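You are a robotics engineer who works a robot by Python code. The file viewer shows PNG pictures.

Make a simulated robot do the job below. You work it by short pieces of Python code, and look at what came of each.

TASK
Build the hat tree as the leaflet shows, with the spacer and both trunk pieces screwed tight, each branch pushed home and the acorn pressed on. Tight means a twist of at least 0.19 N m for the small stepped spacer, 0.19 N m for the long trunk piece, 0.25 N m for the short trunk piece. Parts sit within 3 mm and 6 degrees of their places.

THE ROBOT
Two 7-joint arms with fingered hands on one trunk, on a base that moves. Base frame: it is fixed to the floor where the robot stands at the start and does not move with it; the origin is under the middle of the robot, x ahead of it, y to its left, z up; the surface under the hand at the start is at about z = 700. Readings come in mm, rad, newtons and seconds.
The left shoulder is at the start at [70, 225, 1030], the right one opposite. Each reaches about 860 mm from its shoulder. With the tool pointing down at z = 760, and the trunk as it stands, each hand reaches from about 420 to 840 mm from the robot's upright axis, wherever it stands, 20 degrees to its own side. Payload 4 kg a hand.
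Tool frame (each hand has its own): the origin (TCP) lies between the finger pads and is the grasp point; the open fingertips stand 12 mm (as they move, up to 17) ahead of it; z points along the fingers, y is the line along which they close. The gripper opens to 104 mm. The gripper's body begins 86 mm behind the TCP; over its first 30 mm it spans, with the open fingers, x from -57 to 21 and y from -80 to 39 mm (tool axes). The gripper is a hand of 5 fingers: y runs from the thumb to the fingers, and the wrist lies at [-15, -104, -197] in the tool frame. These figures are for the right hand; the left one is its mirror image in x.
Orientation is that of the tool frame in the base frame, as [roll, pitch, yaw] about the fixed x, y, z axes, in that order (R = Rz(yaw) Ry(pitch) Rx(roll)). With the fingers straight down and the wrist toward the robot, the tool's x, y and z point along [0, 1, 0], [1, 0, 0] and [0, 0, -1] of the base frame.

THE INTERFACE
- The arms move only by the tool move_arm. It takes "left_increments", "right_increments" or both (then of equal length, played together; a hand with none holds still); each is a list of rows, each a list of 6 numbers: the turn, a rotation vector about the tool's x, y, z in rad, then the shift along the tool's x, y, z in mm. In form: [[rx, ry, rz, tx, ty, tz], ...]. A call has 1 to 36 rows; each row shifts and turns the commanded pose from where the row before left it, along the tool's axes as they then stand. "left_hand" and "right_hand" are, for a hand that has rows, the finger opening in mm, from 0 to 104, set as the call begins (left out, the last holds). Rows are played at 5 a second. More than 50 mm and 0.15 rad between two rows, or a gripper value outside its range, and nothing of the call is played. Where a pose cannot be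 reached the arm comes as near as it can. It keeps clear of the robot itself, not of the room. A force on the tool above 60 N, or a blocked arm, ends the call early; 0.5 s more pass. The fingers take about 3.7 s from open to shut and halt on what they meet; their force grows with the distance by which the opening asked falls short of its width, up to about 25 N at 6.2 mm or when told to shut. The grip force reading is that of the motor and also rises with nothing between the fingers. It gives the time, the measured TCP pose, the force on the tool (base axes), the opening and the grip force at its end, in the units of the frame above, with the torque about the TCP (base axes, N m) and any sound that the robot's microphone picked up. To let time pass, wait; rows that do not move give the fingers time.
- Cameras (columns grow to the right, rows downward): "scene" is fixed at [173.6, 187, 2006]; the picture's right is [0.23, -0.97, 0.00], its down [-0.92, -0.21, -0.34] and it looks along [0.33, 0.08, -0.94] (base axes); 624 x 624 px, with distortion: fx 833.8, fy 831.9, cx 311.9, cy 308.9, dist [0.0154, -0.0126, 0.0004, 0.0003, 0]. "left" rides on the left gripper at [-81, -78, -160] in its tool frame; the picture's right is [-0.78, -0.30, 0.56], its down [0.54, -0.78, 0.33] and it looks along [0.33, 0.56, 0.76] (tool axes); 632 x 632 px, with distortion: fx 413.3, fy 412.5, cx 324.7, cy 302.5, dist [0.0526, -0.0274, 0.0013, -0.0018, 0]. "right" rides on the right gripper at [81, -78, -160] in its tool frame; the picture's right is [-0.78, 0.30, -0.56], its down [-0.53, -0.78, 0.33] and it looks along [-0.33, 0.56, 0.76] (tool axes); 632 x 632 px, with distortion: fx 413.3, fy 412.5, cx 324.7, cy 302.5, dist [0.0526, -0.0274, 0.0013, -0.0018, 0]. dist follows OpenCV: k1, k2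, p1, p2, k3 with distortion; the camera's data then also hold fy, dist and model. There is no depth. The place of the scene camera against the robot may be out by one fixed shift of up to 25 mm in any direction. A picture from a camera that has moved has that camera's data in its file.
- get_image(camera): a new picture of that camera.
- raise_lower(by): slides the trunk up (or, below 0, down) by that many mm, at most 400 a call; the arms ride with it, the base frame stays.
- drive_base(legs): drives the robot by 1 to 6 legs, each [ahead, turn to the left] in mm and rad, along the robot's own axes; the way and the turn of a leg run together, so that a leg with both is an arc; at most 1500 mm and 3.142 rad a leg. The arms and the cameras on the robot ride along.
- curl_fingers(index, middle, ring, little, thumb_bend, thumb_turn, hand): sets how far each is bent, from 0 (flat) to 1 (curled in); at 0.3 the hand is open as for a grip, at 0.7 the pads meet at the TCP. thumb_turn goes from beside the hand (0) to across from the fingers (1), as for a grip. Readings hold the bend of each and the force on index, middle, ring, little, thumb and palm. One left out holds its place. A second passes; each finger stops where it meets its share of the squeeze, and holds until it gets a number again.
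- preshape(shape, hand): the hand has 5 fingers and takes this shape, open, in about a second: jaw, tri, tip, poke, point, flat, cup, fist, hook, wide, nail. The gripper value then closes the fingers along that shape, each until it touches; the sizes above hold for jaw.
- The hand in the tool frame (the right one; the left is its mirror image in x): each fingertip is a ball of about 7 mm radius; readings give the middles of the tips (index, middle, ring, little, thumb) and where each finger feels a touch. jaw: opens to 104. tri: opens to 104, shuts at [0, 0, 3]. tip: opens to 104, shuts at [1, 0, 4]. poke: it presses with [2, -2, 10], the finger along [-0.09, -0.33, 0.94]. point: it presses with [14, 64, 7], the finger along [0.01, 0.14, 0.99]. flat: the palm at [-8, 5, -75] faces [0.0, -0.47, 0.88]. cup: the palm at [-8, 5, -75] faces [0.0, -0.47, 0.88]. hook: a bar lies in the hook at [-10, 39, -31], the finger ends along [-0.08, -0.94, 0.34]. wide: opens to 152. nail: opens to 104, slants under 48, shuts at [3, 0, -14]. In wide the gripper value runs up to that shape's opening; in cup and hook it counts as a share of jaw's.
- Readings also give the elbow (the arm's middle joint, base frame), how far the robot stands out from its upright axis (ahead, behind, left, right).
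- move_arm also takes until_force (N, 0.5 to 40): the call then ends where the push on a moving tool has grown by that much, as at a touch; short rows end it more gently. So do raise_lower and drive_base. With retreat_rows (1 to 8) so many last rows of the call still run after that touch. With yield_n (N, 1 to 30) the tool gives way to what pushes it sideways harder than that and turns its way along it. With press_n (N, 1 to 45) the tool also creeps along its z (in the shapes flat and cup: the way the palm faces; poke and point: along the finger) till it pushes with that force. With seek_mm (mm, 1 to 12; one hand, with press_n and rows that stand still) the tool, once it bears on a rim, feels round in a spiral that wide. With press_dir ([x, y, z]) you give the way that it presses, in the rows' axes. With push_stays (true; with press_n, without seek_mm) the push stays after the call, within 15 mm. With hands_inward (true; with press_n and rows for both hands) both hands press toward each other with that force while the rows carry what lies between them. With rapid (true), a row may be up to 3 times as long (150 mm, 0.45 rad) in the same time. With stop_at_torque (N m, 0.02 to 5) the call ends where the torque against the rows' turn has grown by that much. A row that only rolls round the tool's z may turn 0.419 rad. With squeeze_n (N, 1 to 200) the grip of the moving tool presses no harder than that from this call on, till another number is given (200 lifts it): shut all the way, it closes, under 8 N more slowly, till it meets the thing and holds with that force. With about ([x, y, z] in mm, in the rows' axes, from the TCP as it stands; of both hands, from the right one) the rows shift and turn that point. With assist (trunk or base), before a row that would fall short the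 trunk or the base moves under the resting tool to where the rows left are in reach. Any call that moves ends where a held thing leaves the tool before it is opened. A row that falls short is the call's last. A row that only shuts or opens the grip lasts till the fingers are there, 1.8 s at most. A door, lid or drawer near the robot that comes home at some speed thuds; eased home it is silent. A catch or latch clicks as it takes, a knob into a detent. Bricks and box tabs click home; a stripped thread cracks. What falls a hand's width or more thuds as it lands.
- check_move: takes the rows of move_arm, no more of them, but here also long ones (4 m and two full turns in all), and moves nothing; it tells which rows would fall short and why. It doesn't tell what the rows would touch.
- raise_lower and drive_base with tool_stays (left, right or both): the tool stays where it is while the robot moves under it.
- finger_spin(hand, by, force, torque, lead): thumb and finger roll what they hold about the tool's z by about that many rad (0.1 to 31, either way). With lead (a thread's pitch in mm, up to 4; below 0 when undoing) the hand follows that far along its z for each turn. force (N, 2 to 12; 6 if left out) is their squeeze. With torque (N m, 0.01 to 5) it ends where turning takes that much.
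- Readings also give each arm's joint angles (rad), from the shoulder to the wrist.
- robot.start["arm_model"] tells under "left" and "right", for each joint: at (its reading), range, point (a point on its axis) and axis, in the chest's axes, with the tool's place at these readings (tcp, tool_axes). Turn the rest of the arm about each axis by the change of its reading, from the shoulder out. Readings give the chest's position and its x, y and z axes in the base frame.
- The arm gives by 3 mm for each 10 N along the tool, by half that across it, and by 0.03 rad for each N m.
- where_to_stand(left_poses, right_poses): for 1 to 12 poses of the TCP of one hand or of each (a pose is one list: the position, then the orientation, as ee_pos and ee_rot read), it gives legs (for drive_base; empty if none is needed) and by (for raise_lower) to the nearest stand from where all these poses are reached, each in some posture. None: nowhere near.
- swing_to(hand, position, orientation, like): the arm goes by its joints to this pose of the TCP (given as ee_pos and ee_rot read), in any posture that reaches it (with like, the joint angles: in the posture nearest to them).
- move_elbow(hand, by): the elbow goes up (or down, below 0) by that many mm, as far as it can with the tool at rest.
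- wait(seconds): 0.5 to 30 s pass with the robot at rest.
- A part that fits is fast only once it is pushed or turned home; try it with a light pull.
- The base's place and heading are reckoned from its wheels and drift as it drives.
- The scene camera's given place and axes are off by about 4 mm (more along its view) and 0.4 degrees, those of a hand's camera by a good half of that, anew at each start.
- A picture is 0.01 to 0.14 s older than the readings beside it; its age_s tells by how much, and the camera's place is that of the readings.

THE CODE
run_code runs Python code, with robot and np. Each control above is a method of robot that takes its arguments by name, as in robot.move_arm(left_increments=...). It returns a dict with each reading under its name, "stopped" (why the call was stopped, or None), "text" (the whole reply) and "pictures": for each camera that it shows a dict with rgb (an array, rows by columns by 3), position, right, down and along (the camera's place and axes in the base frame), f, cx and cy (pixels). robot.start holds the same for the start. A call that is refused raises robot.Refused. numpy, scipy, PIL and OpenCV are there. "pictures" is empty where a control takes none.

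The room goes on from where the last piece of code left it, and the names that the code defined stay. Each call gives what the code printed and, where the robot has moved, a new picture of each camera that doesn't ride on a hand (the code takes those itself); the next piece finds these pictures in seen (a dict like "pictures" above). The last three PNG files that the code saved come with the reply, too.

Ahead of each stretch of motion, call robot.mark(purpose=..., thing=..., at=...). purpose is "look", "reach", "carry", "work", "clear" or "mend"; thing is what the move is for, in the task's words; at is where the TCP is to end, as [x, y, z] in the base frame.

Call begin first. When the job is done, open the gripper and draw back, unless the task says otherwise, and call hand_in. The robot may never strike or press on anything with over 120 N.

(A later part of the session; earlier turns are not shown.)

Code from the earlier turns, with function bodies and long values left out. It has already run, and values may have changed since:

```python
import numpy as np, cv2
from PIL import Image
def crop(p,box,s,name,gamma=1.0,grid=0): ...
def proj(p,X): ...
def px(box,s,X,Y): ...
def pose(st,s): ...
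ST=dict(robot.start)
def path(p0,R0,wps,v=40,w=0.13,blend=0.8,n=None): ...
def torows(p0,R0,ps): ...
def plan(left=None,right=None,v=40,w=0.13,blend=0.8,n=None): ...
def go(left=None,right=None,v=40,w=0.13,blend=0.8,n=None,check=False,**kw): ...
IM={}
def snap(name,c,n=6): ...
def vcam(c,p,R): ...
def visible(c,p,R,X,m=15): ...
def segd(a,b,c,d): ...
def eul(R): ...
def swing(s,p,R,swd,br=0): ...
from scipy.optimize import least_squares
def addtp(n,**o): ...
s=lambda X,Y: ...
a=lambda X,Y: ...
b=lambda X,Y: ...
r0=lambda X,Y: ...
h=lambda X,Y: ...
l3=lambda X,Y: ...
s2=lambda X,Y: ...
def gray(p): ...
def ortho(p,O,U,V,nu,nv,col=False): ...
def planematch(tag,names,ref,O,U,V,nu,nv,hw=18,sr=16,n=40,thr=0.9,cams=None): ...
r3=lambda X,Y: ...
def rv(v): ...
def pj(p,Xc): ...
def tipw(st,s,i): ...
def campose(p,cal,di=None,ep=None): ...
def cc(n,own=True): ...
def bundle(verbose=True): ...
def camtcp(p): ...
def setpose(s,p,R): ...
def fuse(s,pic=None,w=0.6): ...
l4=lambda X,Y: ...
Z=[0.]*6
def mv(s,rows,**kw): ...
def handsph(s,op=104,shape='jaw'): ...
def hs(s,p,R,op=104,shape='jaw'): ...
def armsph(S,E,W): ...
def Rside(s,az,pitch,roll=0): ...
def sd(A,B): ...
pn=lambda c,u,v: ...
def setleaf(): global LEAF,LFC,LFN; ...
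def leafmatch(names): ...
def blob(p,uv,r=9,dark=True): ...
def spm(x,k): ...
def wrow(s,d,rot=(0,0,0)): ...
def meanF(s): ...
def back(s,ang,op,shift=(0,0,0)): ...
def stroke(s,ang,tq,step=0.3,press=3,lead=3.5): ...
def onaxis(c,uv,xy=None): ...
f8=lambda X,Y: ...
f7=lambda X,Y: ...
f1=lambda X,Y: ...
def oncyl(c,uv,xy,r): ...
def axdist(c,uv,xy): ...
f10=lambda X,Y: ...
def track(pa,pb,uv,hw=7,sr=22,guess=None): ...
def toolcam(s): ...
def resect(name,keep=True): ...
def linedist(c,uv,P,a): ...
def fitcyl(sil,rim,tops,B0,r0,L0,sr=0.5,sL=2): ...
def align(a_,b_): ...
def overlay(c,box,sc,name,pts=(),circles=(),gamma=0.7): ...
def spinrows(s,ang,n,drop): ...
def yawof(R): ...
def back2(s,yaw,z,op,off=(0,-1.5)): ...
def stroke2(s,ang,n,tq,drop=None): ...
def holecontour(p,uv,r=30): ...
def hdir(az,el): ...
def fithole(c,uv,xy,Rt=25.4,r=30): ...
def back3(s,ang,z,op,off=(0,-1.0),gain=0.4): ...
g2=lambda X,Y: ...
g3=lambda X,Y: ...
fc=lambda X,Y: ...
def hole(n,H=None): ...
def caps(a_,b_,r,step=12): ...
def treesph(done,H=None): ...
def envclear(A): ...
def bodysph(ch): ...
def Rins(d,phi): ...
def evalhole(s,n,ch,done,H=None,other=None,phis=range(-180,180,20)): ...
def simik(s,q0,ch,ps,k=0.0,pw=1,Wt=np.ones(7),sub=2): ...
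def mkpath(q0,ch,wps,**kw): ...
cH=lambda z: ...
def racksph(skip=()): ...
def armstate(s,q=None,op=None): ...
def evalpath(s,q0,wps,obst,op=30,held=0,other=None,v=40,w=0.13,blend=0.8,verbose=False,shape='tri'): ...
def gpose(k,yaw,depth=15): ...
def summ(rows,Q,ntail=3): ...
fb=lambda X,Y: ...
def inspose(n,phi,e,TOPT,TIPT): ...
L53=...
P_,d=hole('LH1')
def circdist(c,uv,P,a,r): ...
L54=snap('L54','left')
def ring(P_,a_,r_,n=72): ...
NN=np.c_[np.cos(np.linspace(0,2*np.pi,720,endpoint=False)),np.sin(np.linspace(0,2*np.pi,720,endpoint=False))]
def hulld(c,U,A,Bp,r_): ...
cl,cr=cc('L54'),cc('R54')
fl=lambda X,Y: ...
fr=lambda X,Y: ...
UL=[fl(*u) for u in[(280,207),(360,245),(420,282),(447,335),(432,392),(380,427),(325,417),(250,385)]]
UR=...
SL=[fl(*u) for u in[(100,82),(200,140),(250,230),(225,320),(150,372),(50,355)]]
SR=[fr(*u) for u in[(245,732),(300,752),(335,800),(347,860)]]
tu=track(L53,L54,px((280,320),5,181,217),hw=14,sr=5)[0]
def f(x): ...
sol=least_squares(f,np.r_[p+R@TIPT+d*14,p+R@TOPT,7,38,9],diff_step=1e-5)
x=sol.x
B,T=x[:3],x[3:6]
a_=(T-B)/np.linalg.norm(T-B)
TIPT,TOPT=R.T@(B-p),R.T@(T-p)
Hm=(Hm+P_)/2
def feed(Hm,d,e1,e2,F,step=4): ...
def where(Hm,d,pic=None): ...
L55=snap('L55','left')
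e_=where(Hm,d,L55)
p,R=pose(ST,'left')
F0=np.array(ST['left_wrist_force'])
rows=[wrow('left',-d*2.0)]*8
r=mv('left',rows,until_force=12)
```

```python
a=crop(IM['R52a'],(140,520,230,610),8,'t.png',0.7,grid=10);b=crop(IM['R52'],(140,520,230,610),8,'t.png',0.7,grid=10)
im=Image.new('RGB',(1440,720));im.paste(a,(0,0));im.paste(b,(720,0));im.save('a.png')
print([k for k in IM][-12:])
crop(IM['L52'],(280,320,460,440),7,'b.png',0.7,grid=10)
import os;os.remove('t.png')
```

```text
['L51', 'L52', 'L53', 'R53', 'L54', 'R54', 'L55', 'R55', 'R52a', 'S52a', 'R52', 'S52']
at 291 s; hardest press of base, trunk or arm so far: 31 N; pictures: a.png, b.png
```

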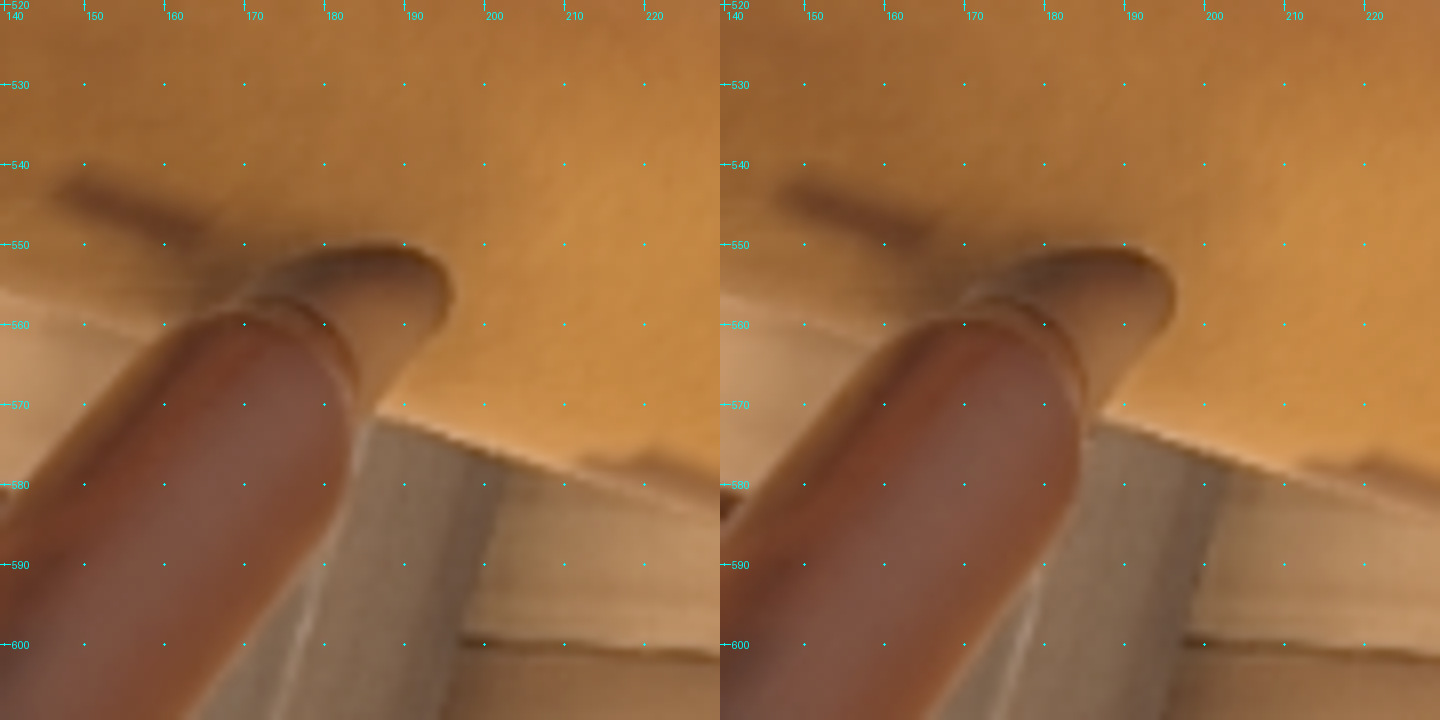

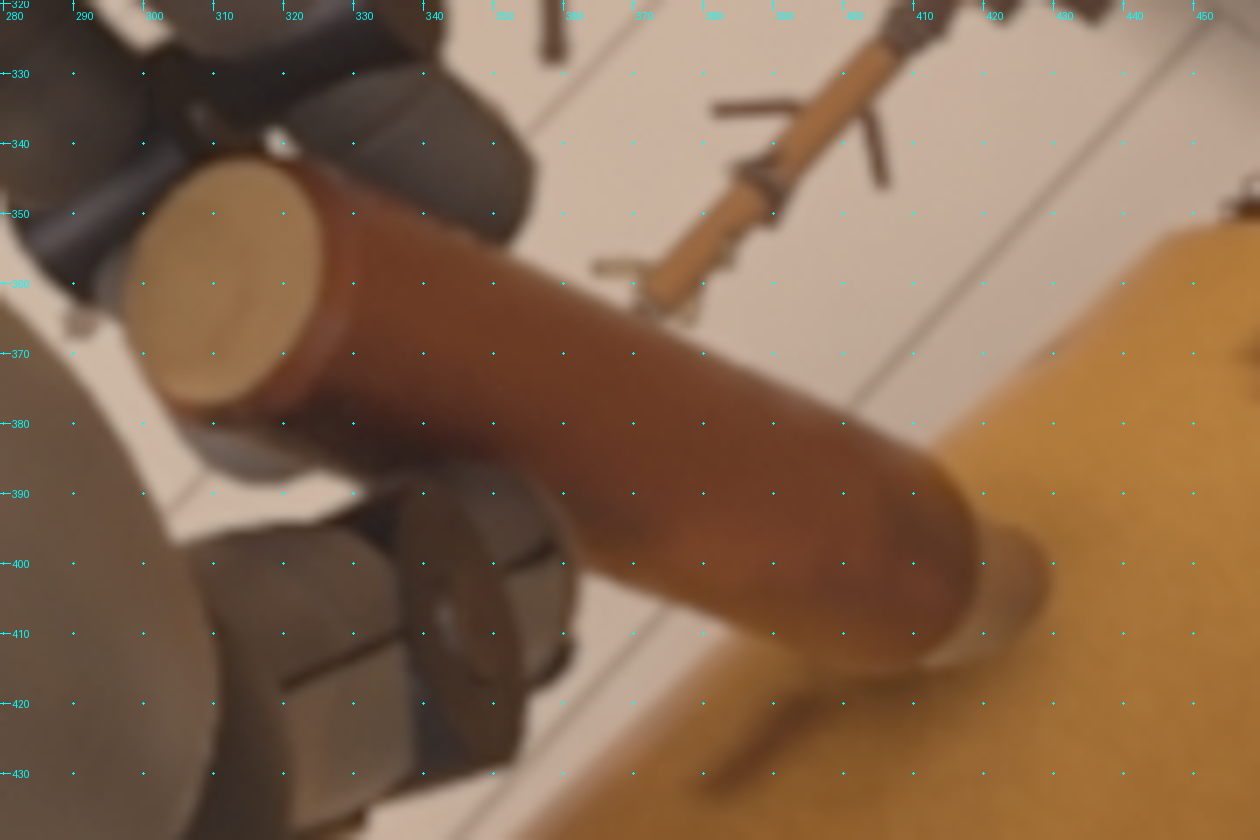

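```python
a=crop(IM['L55'],(280,320,440,430),5,'a.png',0.7,grid=10);b=crop(IM['L52'],(280,320,440,430),5,'a.png',0.7,grid=10)
im=Image.new('RGB',(800,1100));im.paste(a,(0,0));im.paste(b,(0,550));im.save('a.png')
for k in ('L54','L55','L52'):
    s=IM[k]['st'];print(k,s['left_ee_pos'],s['left_fingertips'],s['left_touch'],s['left_finger forces'],s['left_wrist_force'])
c=cc('R52')
overlay(c,(140,520,230,610),10,'b.png',pts=[Hm+d*e for e in (0,5,10,15,20)],circles=[(Hm+d*14,d,8.0),(Hm+d*16,d,9.3)])
```

```text
L54 [563.6, 32.1, 1059.6] [[-9.4, 14.0, 3.4], [8.7, 11.1, 4.1], [24.7, -4.2, -66.6], [36.8, -5.2, -69.6], [0.1, -11.4, 3.4]] [[-6.7, 11.1, 2.8], [4.9, 7.7, 5.5], None, None, [-1.4, -6.2, 3.0]] [10.4, 9.2, 0.0, 0.1, 13.8, 0.0] [0.6, 0.3, -0.1]
L55 [582.9, 59.0, 1030.5] [[-9.4, 14.0, 3.4], [8.7, 11.1, 4.1], [24.7, -4.2, -66.6], [36.8, -5.2, -69.6], [0.1, -11.4, 3.4]] [[-7.0, 10.9, 3.3], [5.4, 8.2, 5.9], None, None, [-1.1, -6.2, 2.2]] [10.4, 9.4, 0.1, 0.1, 13.7, 0.1] [1.0, -1.4, -0.8]
L52 [584.4, 58.6, 1027.3] [[-7.8, 14.6, 3.8], [9.5, 9.4, 2.3], [24.7, -4.2, -66.6], [36.8, -5.2, -69.6], [0.1, -11.4, 3.4]] [[-5.7, 11.6, 3.4], [5.5, 6.9, 3.1], None, None, [0.2, -5.6, 3.2]] [12.2, 5.6, 0.0, 0.0, 13.8, 0.0] [-1.0, -1.7, 0.4]
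at 291 s; hardest press of base, trunk or arm so far: 31 N; pictures: a.png, b.png
```

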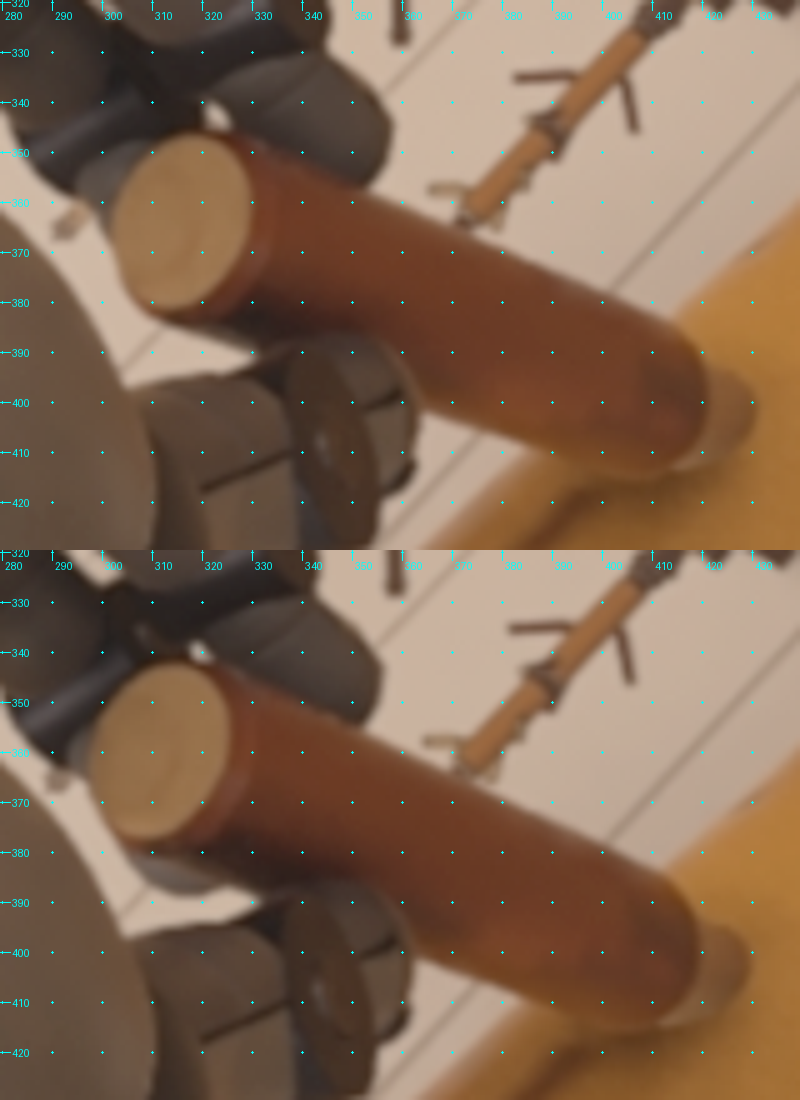

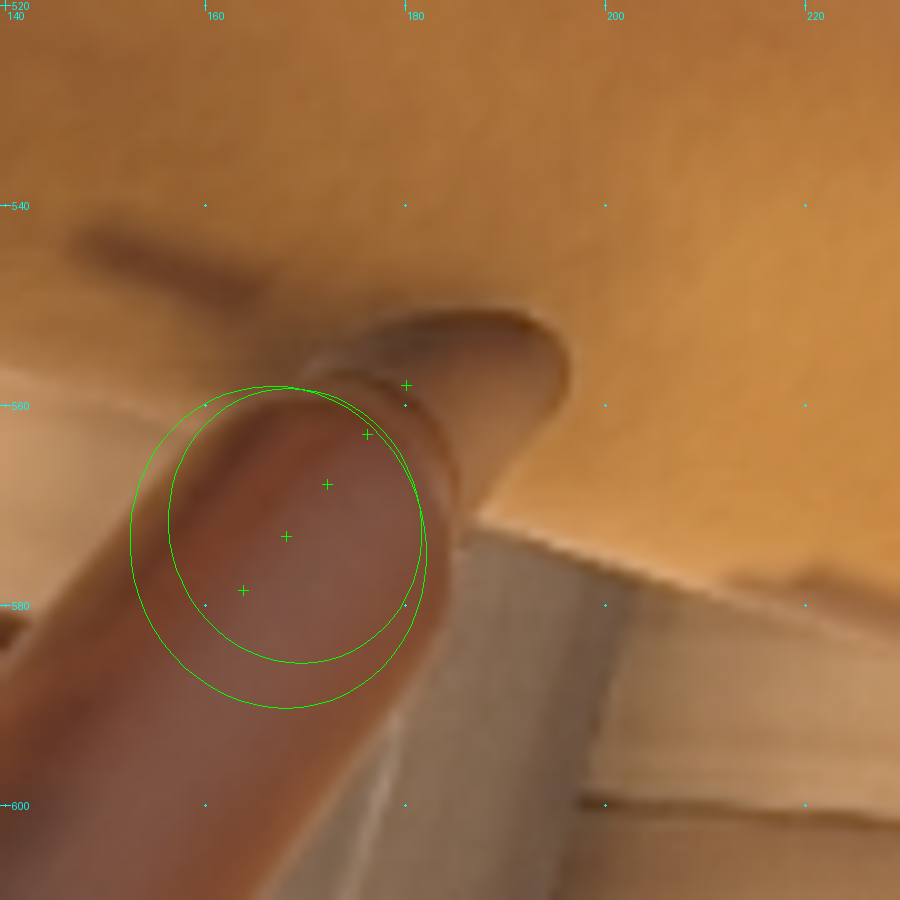

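```python
p,R=pose(ST,'left')
robot.mark(purpose='work',thing='long branch',at=[float(x) for x in p+d*4])
rows=[wrow('left',d*1.0)]*4+[Z]*3
r=mv('left',rows,until_force=5)
snap('L56','left');snap('R56','right')
where(Hm,d,IM['L56'])
print([l for l in r['text'].split('\n') if 'mean' in l or 'sound' in l or 'heard' in l])
a=crop(IM['R52'],(140,520,230,610),8,'a.png',0.7,grid=10);b=crop(IM['R56'],(140,520,230,610),8,'a.png',0.7,grid=10)
im=Image.new('RGB',(1440,720));im.paste(a,(0,0));im.paste(b,(720,0));im.save('a.png')
```

```text
left p [ 583.5   58.3 1032.1] rot [-2.561, -0.639, -0.056] F [0.3, -0.7, -1.0] T [-0.01, 0.0, 0.0] open 11.4 ff [8.7, 4.3, 0.0, 0.1, 8.8, 0.0] 
   q [0.841, 0.714, -1.573, 2.126, 0.201, -1.438, 0.087] elb [473.0, 351.4, 1267.0]
   t 292.1 chest [126.0, -12.5, 1441.4] stopped None ['left_mean force: [0.03, -0.01, -0.47]', 'left_touch: [[-7.3, 11.9, 2.7], [3.9, 6.7, 3.3], -, -, [-1.3, -6.8, 3.5]]', 'right_mean force: [-0.15, 0.12, 0.01]', "left joints allow a turn about the tool's z of: [3.316, -2.618]", 'hardest press of base, trunk or arm so far: 31 N', 'stops so far: 1']
e -25.3 lat [0.9 0.5 1.1] Fax -0.4 Flat [ 0.1 -0.9 -0.7]
['left_mean force: [0.03, -0.01, -0.47]', 'right_mean force: [-0.15, 0.12, 0.01]']
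at 292 s; hardest press of base, trunk or arm so far: 31 N; pictures: scene, a.png
```

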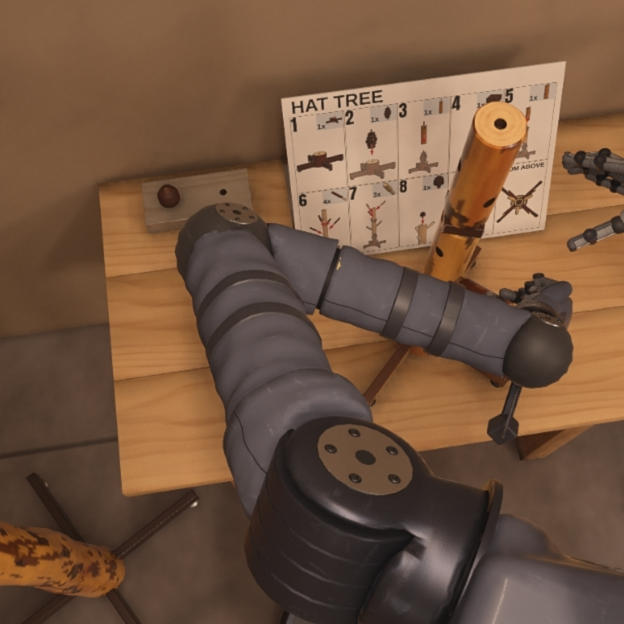

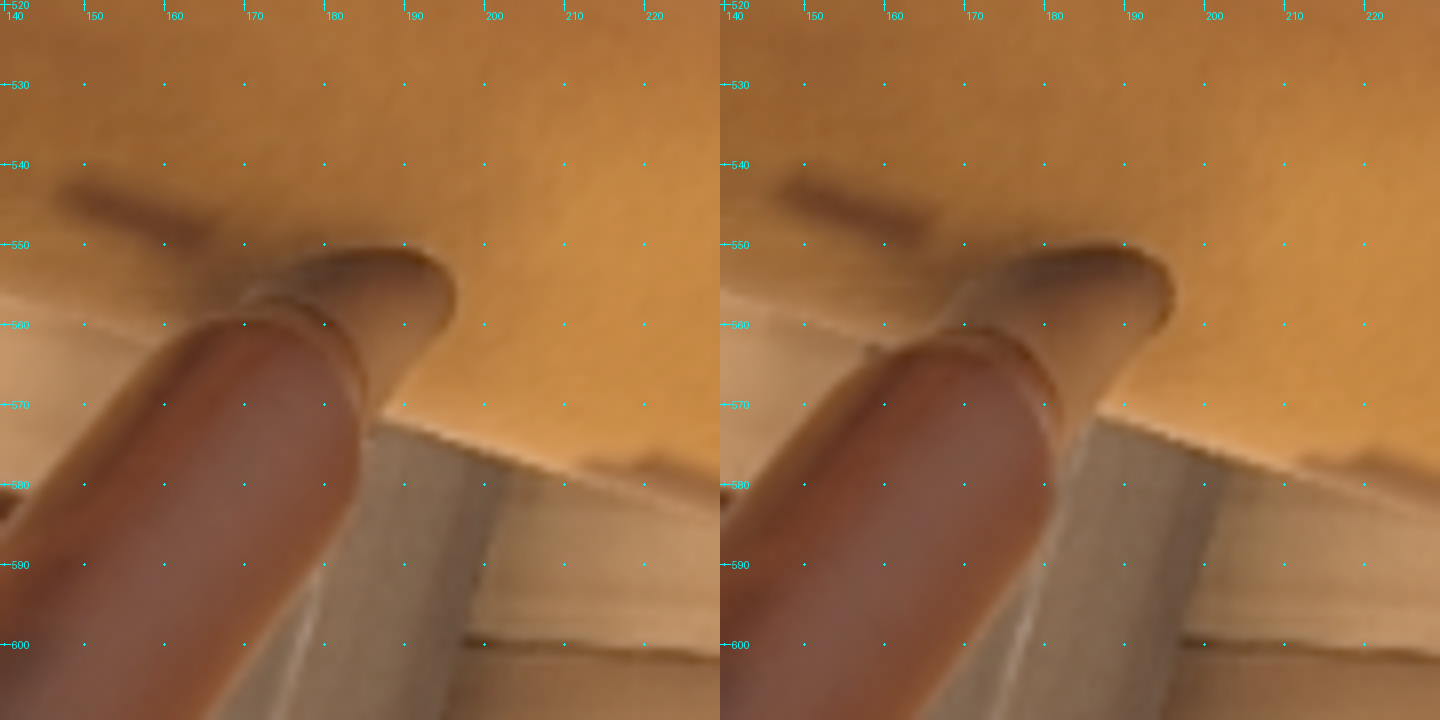

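```python
import cv2
def shiftpx(a,b,box):
    A=a['rgb'].astype(np.float32).mean(2);B=b['rgb'].astype(np.float32).mean(2)
    x0,y0,x1,y1=box;T=A[y0:y1,x0:x1]
    m=14;S=B[max(y0-m,0):y1+m,max(x0-m,0):x1+m]
    up=6;T2=cv2.resize(T,None,fx=up,fy=up,interpolation=cv2.INTER_CUBIC);S2=cv2.resize(S,None,fx=up,fy=up,interpolation=cv2.INTER_CUBIC)
    r_=cv2.matchTemplate(S2,T2,cv2.TM_CCOEFF_NORMED);_,mx,_,loc=cv2.minMaxLoc(r_)
    return np.array([loc[0]/up+max(x0-m,0)-x0,loc[1]/up+max(y0-m,0)-y0]),mx
def prof(k,off=0):
    c=cc(k);es=np.arange(-6,22,0.1)
    from scipy.ndimage import map_coordinates
    uv=proj(c,Hm+es[:,None]*d);g=map_coordinates(IM[k]['rgb'][...,1].astype(float),[uv[:,1],uv[:,0]],order=3)
    gr=np.gradient(g);return es[np.argmin(gr)]
for k in ('R55','R52a','R52','R56'): print(k,prof(k))
p,R=pose(ST,'left')
robot.mark(purpose='work',thing='long branch',at=[float(x) for x in p-d*8])
pd=[float(x) for x in R.T@(-d)]
for i,(F_,n_) in enumerate([(2,6),(5,3),(10,3)]):
    kw=dict(left_hand=0,squeeze_n=25) if i==0 else {}
    r=mv('left',[Z]*n_,press_n=F_,press_dir=pd,push_stays=True,**kw)
    snap('R57_%d'%i,'right',2);print('   >>>',F_,'edge',prof('R57_%d'%i).round(1));where(Hm,d)
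```

```text
R55 2.5999999999999694
R52a 0.8999999999999755
R52 0.4999999999999769
R56 3.9999999999999645
left p [ 584.9   59.7 1029.2] rot [-2.561, -0.639, -0.056] F [-0.6, -1.1, 1.9] T [0.01, 0.03, 0.0] open 9.8 ff [15.7, 8.6, 0.1, 0.0, 16.8, 0.0] 
   q [0.838, 0.721, -1.573, 2.117, 0.199, -1.424, 0.086] elb [470.0, 352.0, 1264.6]
   t 293.8 chest [125.7, -13.0, 1441.4] stopped None ['left_mean force: [-0.48, -0.92, 0.38]', 'left_still pressing with: 2', 'left_touch: [[-6.8, 11.6, 2.5], [3.5, 7.0, 4.8], -, -, [-1.4, -5.9, 2.9]]', 'right_mean force: [-0.27, 0.16, 0.19]', "left joints allow a turn about the tool's z of: [3.316, -2.618]", 'hardest press of base, trunk or arm so far: 31 N', 'stops so far: 1']
   >>> 2 edge 0.4
e -28.8 lat [ 1.2 -0.6  0.4] Fax 2.2 Flat [0.5 0.1 0.4]
left p [ 584.7   59.8 1028.7] rot [-2.563, -0.639, -0.055] F [-2.5, -3.3, 3.0] T [-0.03, 0.01, -0.03] open 8.3 ff [19.9, 9.7, 0.0, 0.0, 22.0, 0.0] 
   q [0.836, 0.724, -1.573, 2.115, 0.197, -1.417, 0.086] elb [473.4, 353.4, 1265.5]
   t 294.8 chest [126.8, -13.4, 1440.6] stopped None ['left_mean force: [-2.14, -2.62, 2.61]', 'left_still pressing with: 5', 'left_touch: [[-6.9, 12.3, 4.1], [4.3, 4.9, 4.3], -, -, [0.0, -5.4, 0.8]]', 'right_mean force: [-0.23, -0.08, -0.34]', "left joints allow a turn about the tool's z of: [3.316, -2.618]", 'hardest press of base, trunk or arm so far: 31 N', 'stops so far: 1']
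   >>> 5 edge 1.0
e -28.6 lat [ 1.3 -0.7  0.4] Fax 5.1 Flat [-0.1 -0.4 -0.4]
left p [ 586.8   60.2 1027.5] rot [-2.563, -0.639, -0.057] F [-4.0, -4.6, 6.9] T [-0.07, 0.0, -0.04] open 8.4 ff [20.3, 10.1, 0.0, 0.1, 23.0, 0.0] 
   q [0.836, 0.724, -1.573, 2.114, 0.195, -1.412, 0.084] elb [470.2, 353.7, 1265.7]
   t 295.6 chest [126.4, -13.7, 1440.6] stopped None ['left_mean force: [-3.33, -4.41, 4.74]', 'left_still pressing with: 10', 'left_touch: [[-6.8, 12.3, 3.0], [4.7, 5.0, 2.9], -, -, [-0.3, -5.1, 1.5]]', 'right_mean force: [-0.08, 0.26, -0.16]', "left joints allow a turn about the tool's z of: [3.316, -2.618]", 'hardest press of base, trunk or arm so far: 31 N', 'stops so far: 1']
   >>> 10 edge 0.6
e -29.9 lat [ 1.  -1.7 -0.8] Fax 9.1 Flat [0.4 0.6 0.8]
at 296 s; hardest press of base, trunk or arm so far: 31 N; pictures: scene
```

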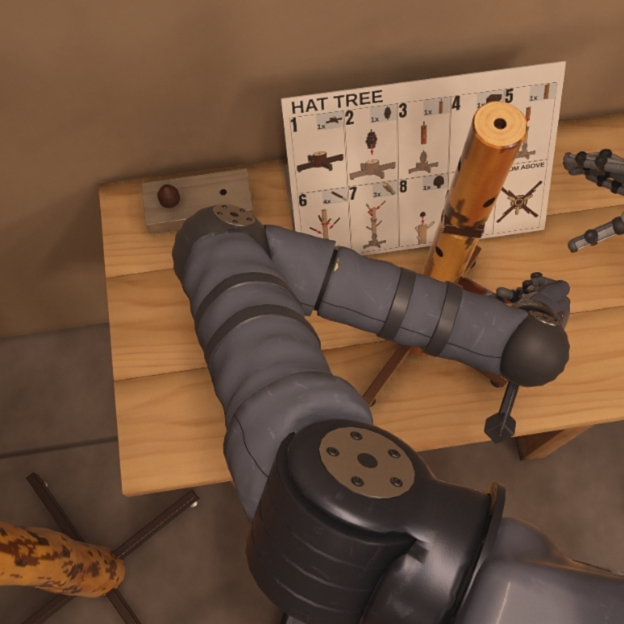

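```python
def rel(k,ref='R52'):
    a,_=track(IM[ref],IM[k],(178,563),8,12);b,_=track(IM[ref],IM[k],(156,547),8,8);u=proj(cc(ref),Hm+d*14)-proj(cc(ref),Hm+d*13)
    da=a-[178,563];db=b-[156,547];return ((da-db)@u/(u@u)).round(2),db.round(2)
for k in ('R52a','R56','R57_0','R57_1','R57_2'): print(k,rel(k))
for i,(F_,n_) in enumerate([(15,4),(20,5)],3):
    r=mv('left',[Z]*n_,press_n=F_,press_dir=pd,push_stays=True)
    snap('R57_%d'%i,'right',2);x=rel('R57_%d'%i);print('   >>>',F_,x);where(Hm,d)
    if np.abs(x[1]).max()>2.5: break
snap('L57','left',2)
a=crop(IM['R52'],(140,520,230,610),8,'a.png',0.7,grid=10);b=crop(IM['R57_%d'%i],(140,520,230,610),8,'a.png',0.7,grid=10)
im=Image.new('RGB',(1440,720));im.paste(a,(0,0));im.paste(b,(720,0));im.save('a.png')
crop(IM['L57'],(260,300,460,440),5,'b.png',0.7,grid=10)
```

```text
R52a (np.float64(0.32), array([-0.04, -0.13]))
R56 (np.float64(3.89), array([ 0.56, -0.06]))
R57_0 (np.float64(0.2), array([-0.15, -0.94]))
R57_1 (np.float64(0.67), array([ 1.45, -2.25]))
R57_2 (np.float64(0.6), array([ 1.39, -3.13]))
left p [ 593.4   67.4 1021.5] rot [-2.558, -0.644, -0.055] F [3.2, -0.5, 3.1] T [0.03, 0.0, 0.01] open 1.2 ff [0.0, 0.0, 0.0, 0.0, 7.4, 0.1] 
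   q [0.833, 0.738, -1.573, 2.093, 0.19, -1.384, 0.08] elb [466.0, 357.0, 1265.2]
   t 296.9 chest [126.7, -13.7, 1439.7] stopped None ['left_mean force: [0.71, -3.53, 5.69]', 'left_still pressing with: 15', 'left_touch: [-, -, -, -, [-1.1, -1.8, 2.1]]', 'right_mean force: [0.23, -0.19, 0.03]', "left joints allow a turn about the tool's z of: [3.316, -2.793]", 'hardest press of base, trunk or arm so far: 31 N', 'stops so far: 1']
   >>> 15 (np.float64(2.32), array([-4.15,  2.16]))
e -41.4 lat [ 3.2 -0.1  2.2] Fax 0.8 Flat [ 3.6 -0.   2.6]
at 297 s; hardest press of base, trunk or arm so far: 31 N; pictures: scene, a.png, b.png
```

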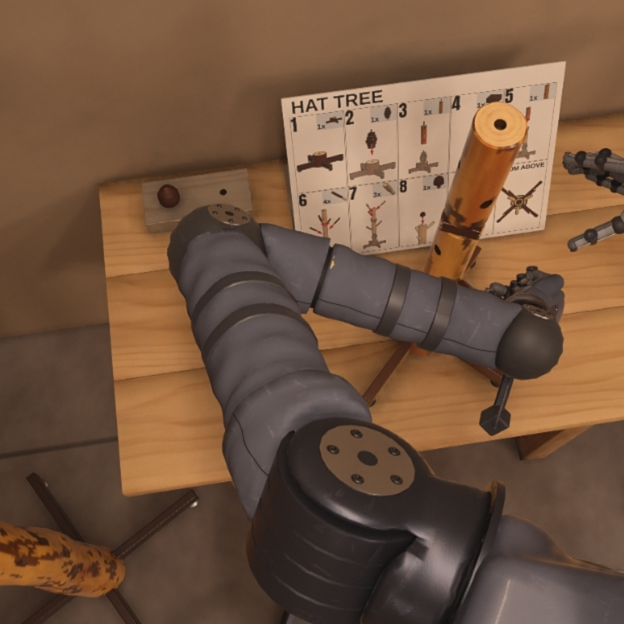

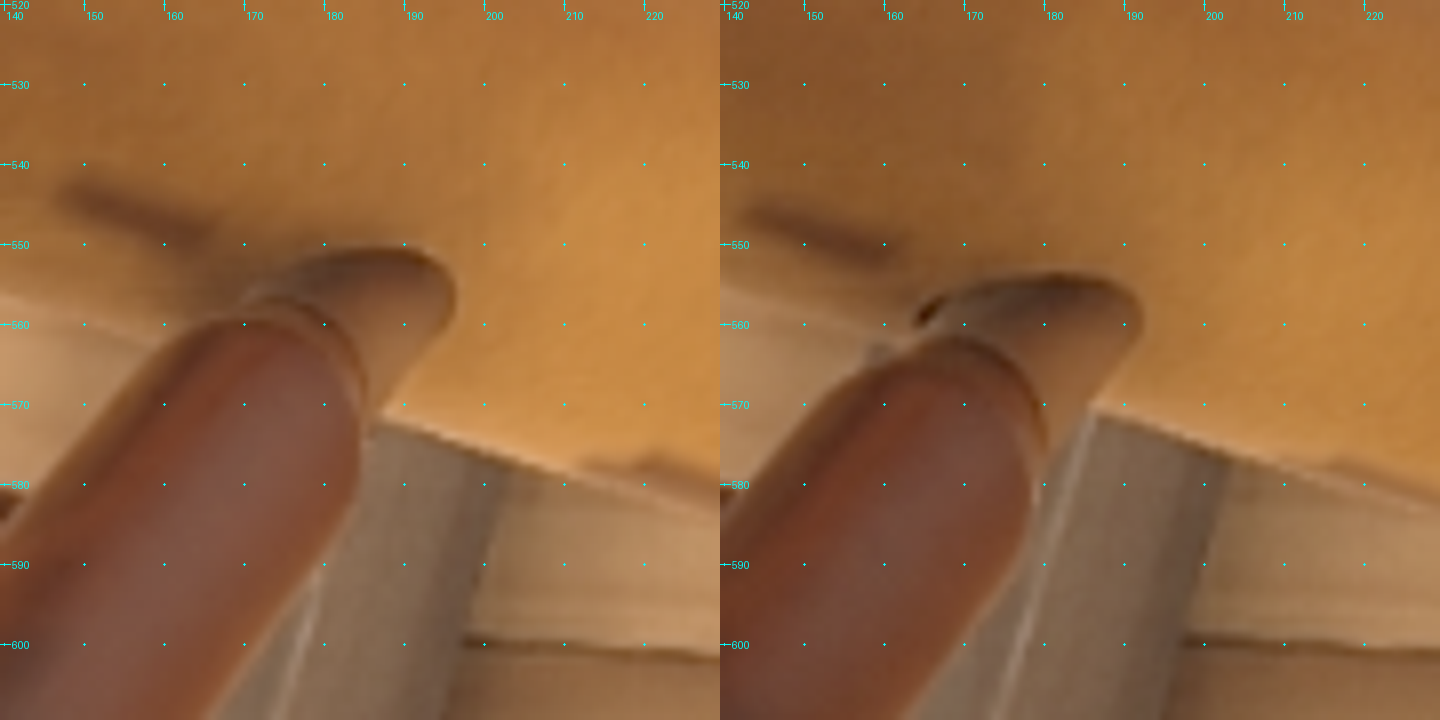

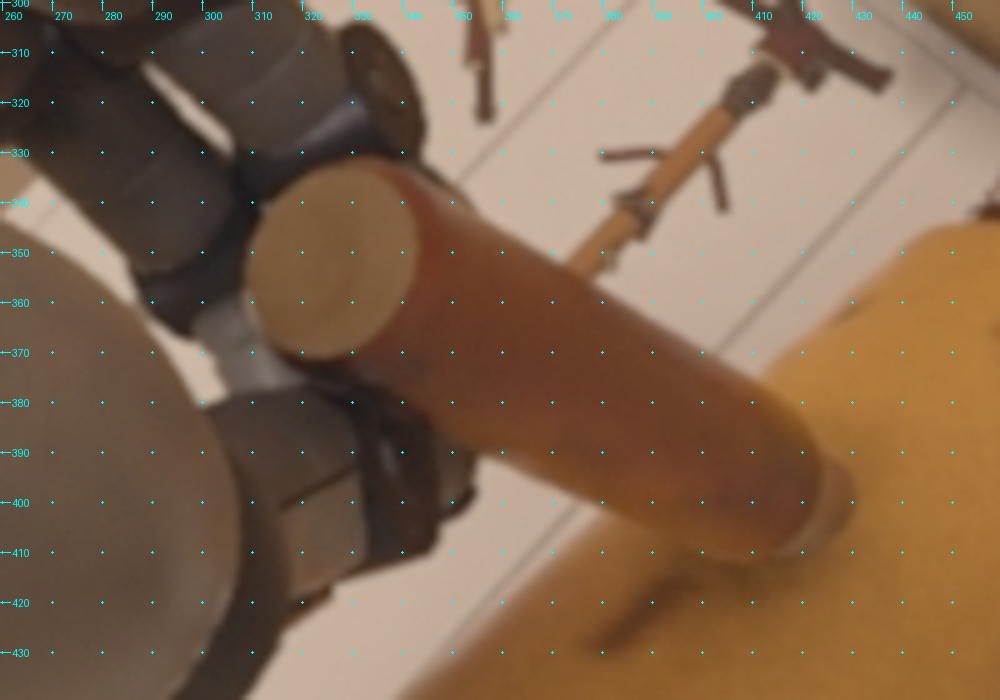

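```python
p,R=pose(ST,'left')
robot.mark(purpose='mend',thing='long branch',at=[float(x) for x in p])
r=mv('left',[Z],left_hand=34)
print(ST['left_fingertips'])
snap('L58','left');snap('R58','right');snap('S58','scene')
where(Hm,d,IM['L58'])
a=crop(IM['R52'],(60,400,480,632),3,'a.png',0.7,grid=20);b=crop(IM['R58'],(60,400,480,632),3,'a.png',0.7,grid=20)
im=Image.new('RGB',(a.width,2*a.height));im.paste(a,(0,0));im.paste(b,(0,a.height));im.save('a.png')
crop(IM['L58'],(0,0,632,632),1.5,'b.png',0.8)
```

```text
left p [ 590.8   68.3 1020.8] rot [-2.557, -0.638, -0.059] F [0.2, 0.5, 0.1] T [0.0, -0.01, -0.04] open 34.2 ff [0.0, 0.0, 0.0, 0.0, 0.0, 0.1] 
   q [0.829, 0.74, -1.576, 2.093, 0.188, -1.382, 0.08] elb [468.7, 356.5, 1268.6]
   t 297.9 chest [126.2, -12.4, 1439.7] stopped None ['left_mean force: [1.65, -0.15, 1.24]', 'right_mean force: [0.1, 0.03, -0.14]', "left joints allow a turn about the tool's z of: [3.316, -2.793]", 'hardest press of base, trunk or arm so far: 31 N', 'stops so far: 1']
[[-8.6, 24.2, 4.3], [8.9, 24.3, 3.3], [24.2, -7.1, -55.5], [36.9, -9.1, -62.1], [-0.1, -25.5, 2.6]]
e -41.7 lat [0.5 0.3 0.6] Fax -0.3 Flat [0.  0.3 0.3]
at 298 s; hardest press of base, trunk or arm so far: 31 N; pictures: scene, a.png, b.png
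```

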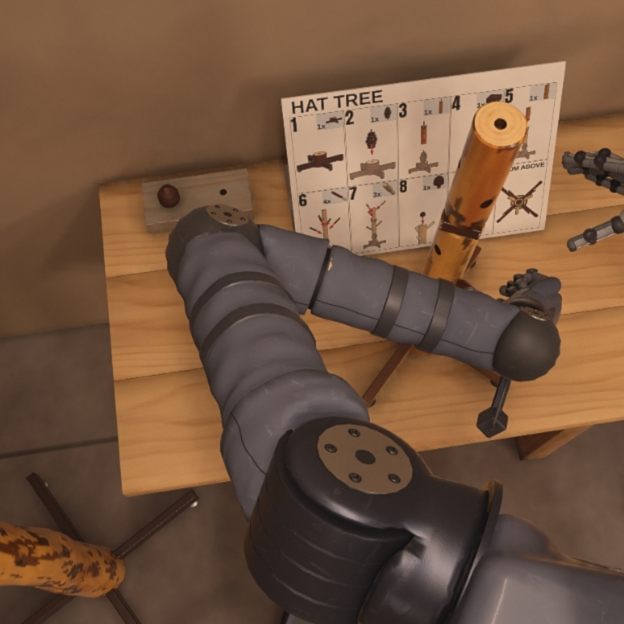

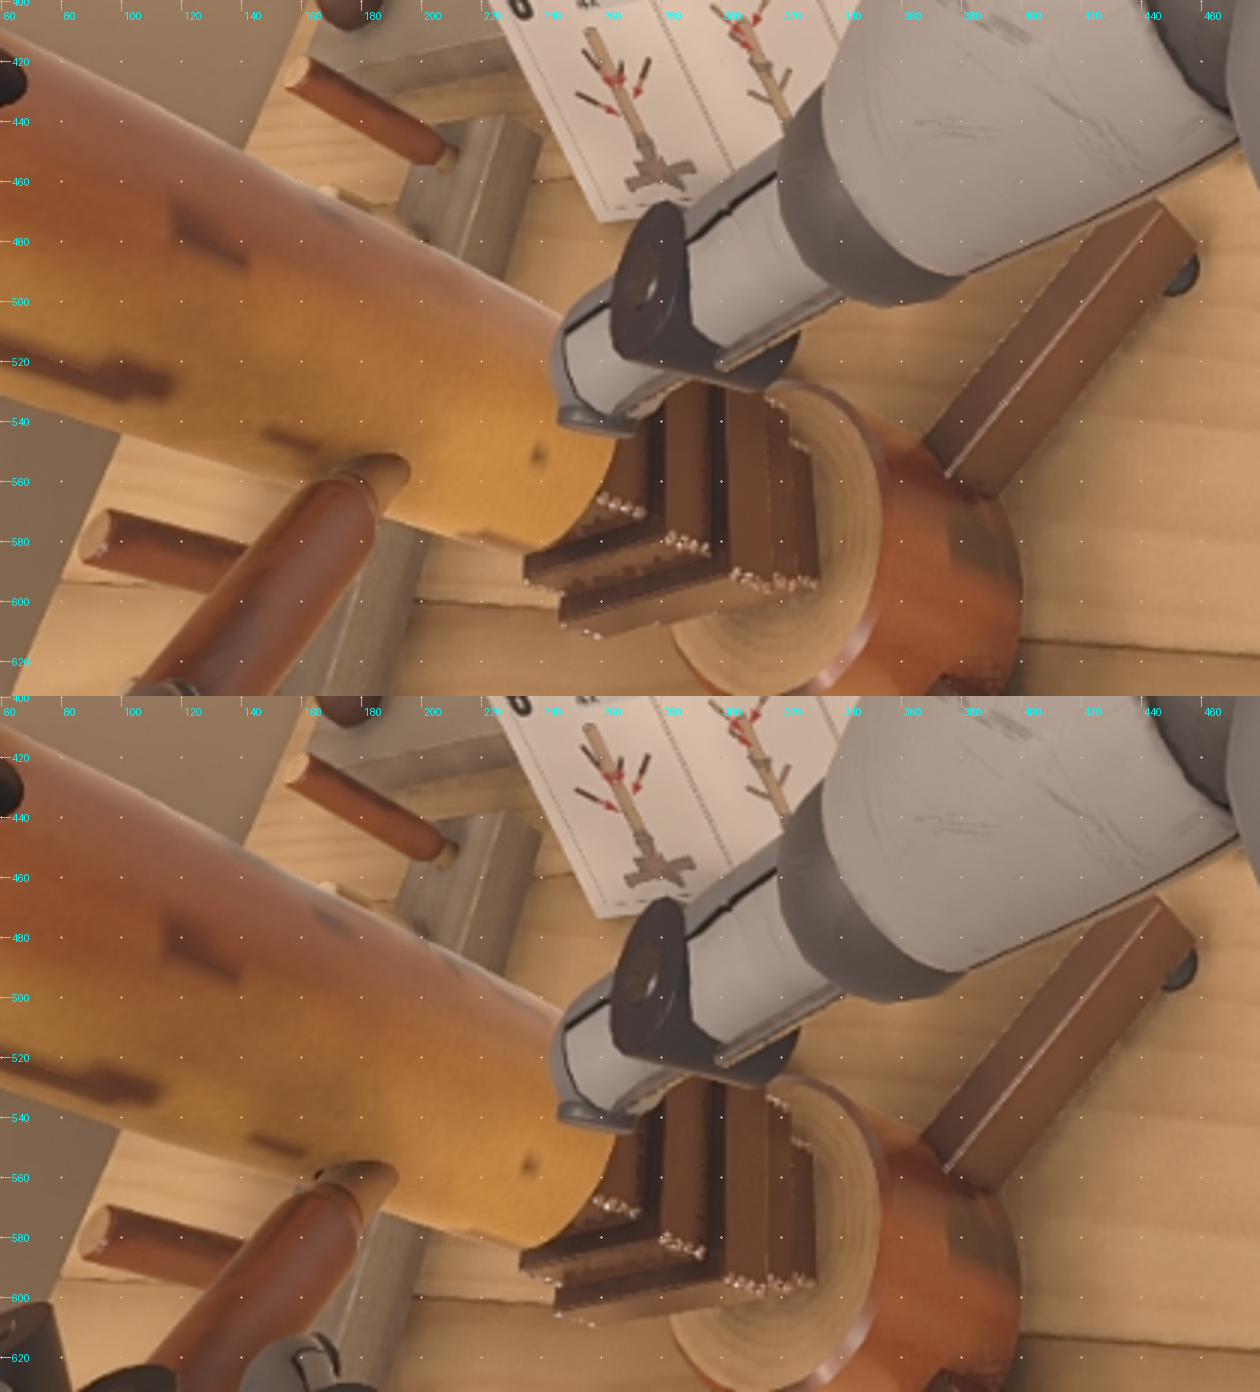

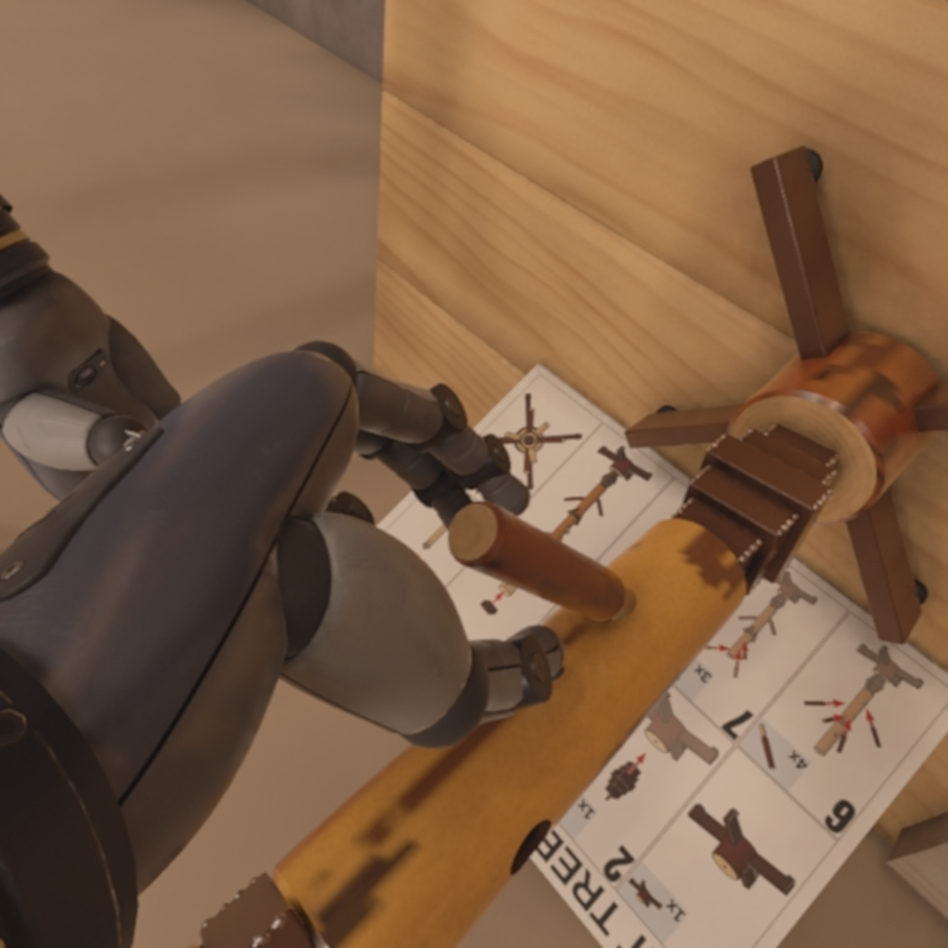

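```python
feat={'leaf':(266,426),'rackb':(159,424),'b4':(92,579),'leg':(447,470),'legroot':(376,458),'spc1':(306,592),'spc2':(288,581),'spc3':(252,607),'dot':(239,551),'mark':(156,547),'mark2':(108,528),'mark3':(121,472),'hole4':(51,422),'shoulder':(178,563)}
print(' '*7,' '.join('%11s'%k for k in feat))
for k in ('R53','R54','R55','R52a','R56','R57_0','R57_1','R57_2','R57_3','R58'):
    o=[]
    for n_,uv in feat.items():
        a,s_=track(IM['R52'],IM[k],uv,8,10);o.append('%5.1f,%5.1f'%tuple(a-uv))
    print('%7s'%k,' '.join(o))
for k in ('S52a','S58'):
    print(k,[ (track(IM['S52'],IM[k],uv,8,6)[0]-uv).round(1) for uv in [(500,123),(370,402),(340,102),(478,232)]])
```

```text
leaf       rackb          b4         leg     legroot        spc1        spc2        spc3         dot        mark       mark2       mark3       hole4    shoulder
    R53  -0.1, -0.1  -0.1, -0.0  -0.1, -0.2  -0.0, -0.0   0.2,  0.0  -0.0, -0.1  -0.0, -0.2  -0.1,  0.0   0.0, -0.2   0.4, -0.4   0.1, -0.1   0.2, -0.4   2.2,  0.8   4.9, -0.7
    R54  -0.3, -0.1  -0.2, -0.0  -0.1, -0.3  -0.3, -0.0   0.2,  0.1  -0.5, -0.1  -0.7, -0.6  -0.4, -0.2  -0.3, -0.5  -1.1, -0.8  -0.6, -0.7  -0.2, -0.2   2.1,  0.8   1.2, -1.2
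    R55  -0.3, -0.1  -0.2, -0.0  -0.1, -0.3  -0.3, -0.0   0.1,  0.0  -0.4, -0.3  -0.6, -0.5  -0.4, -0.1  -0.5, -0.4  -0.0, -0.1  -0.0, -0.3  -0.2, -0.1   0.3, -0.3  -0.8, -0.2
   R52a  -0.3, -0.1  -0.2, -0.0  -0.1, -0.3  -0.3, -0.0   0.1,  0.1  -0.4, -0.3  -0.6, -0.5  -0.4, -0.1  -0.5, -0.4  -0.0, -0.1  -0.0, -0.3  -0.2, -0.1   0.3, -0.3  -0.8, -0.2
    R56  -0.2, -0.0  -0.2, -0.0  -0.1, -0.2  -0.3, -0.0   0.0,  0.0  -0.4, -0.2  -0.3, -0.5  -0.2, -0.1  -0.3, -0.4   0.6, -0.1   0.2, -0.4   0.0, -0.3   2.2,  0.8  -3.0,  3.8
  R57_0  -0.2, -0.1  -0.1, -0.0  -0.1, -0.3  -0.4, -0.0   0.4,  0.0  -0.5, -1.0  -0.5, -0.8  -0.4, -0.8  -0.4, -0.8  -0.2, -0.9   0.2, -1.1  -0.0, -1.0   1.9, -0.1  -0.6, -1.0
  R57_1   0.0, -0.3   0.3, -0.2   0.6, -1.3  -0.2, -0.1   0.2,  0.1  -0.1, -1.8  -0.0, -1.8   0.0, -1.7   0.0, -1.5   1.4, -2.2   0.7, -2.6   1.2, -2.3   5.3, -0.3   1.1, -1.3
  R57_2   0.1, -0.4   0.5, -0.2   0.8, -1.3  -0.2, -0.2   0.2,  0.1  -0.1, -2.1   0.0, -2.3   0.1, -1.7   0.2, -1.9   1.4, -3.1   1.9, -3.2   1.6, -2.5   2.3, -3.3   1.8, -1.8
  R57_3  -0.1, -0.1   0.1, -0.0   0.2, -0.2  -0.3, -0.0  -0.1,  0.1  -2.2,  2.1  -1.8,  1.7  -1.7, -2.3  -3.1,  4.1  -4.1,  2.2  -4.1,  2.8  -2.9,  5.0   1.0,  4.0  -4.9,  5.6
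    R58  -0.2, -0.0  -0.2, -0.0  -0.1, -0.2  -0.3,  0.0   0.1, -0.1  -2.3,  2.7  -1.9,  2.1  -1.5, -2.0  -3.1,  4.6  -3.2,  3.0  -5.3,  3.2  -2.9,  4.9   2.0,  4.9  -4.9,  5.8
S52a [array([-0.,  0.]), array([ 0.1, -0.1]), array([-0., -0.]), array([0., 0.])]
S58 [array([0.1, 0.1]), array([-0.9,  0.9]), array([-0., -0.]), array([-2.1,  1.1])]
at 298 s; hardest press of base, trunk or arm so far: 31 N; pictures: none, as the robot has not moved
```

```python
snap('R58b','right',24);snap('L58b','left',24)
crop(IM['R58b'],(145,540,205,600),16,'a.png',0.6,grid=5)
crop(IM['L58b'],(285,320,440,425),9,'b.png',0.6,grid=10)
```

```text
at 298 s; hardest press of base, trunk or arm so far: 31 N; pictures: a.png, b.png
```

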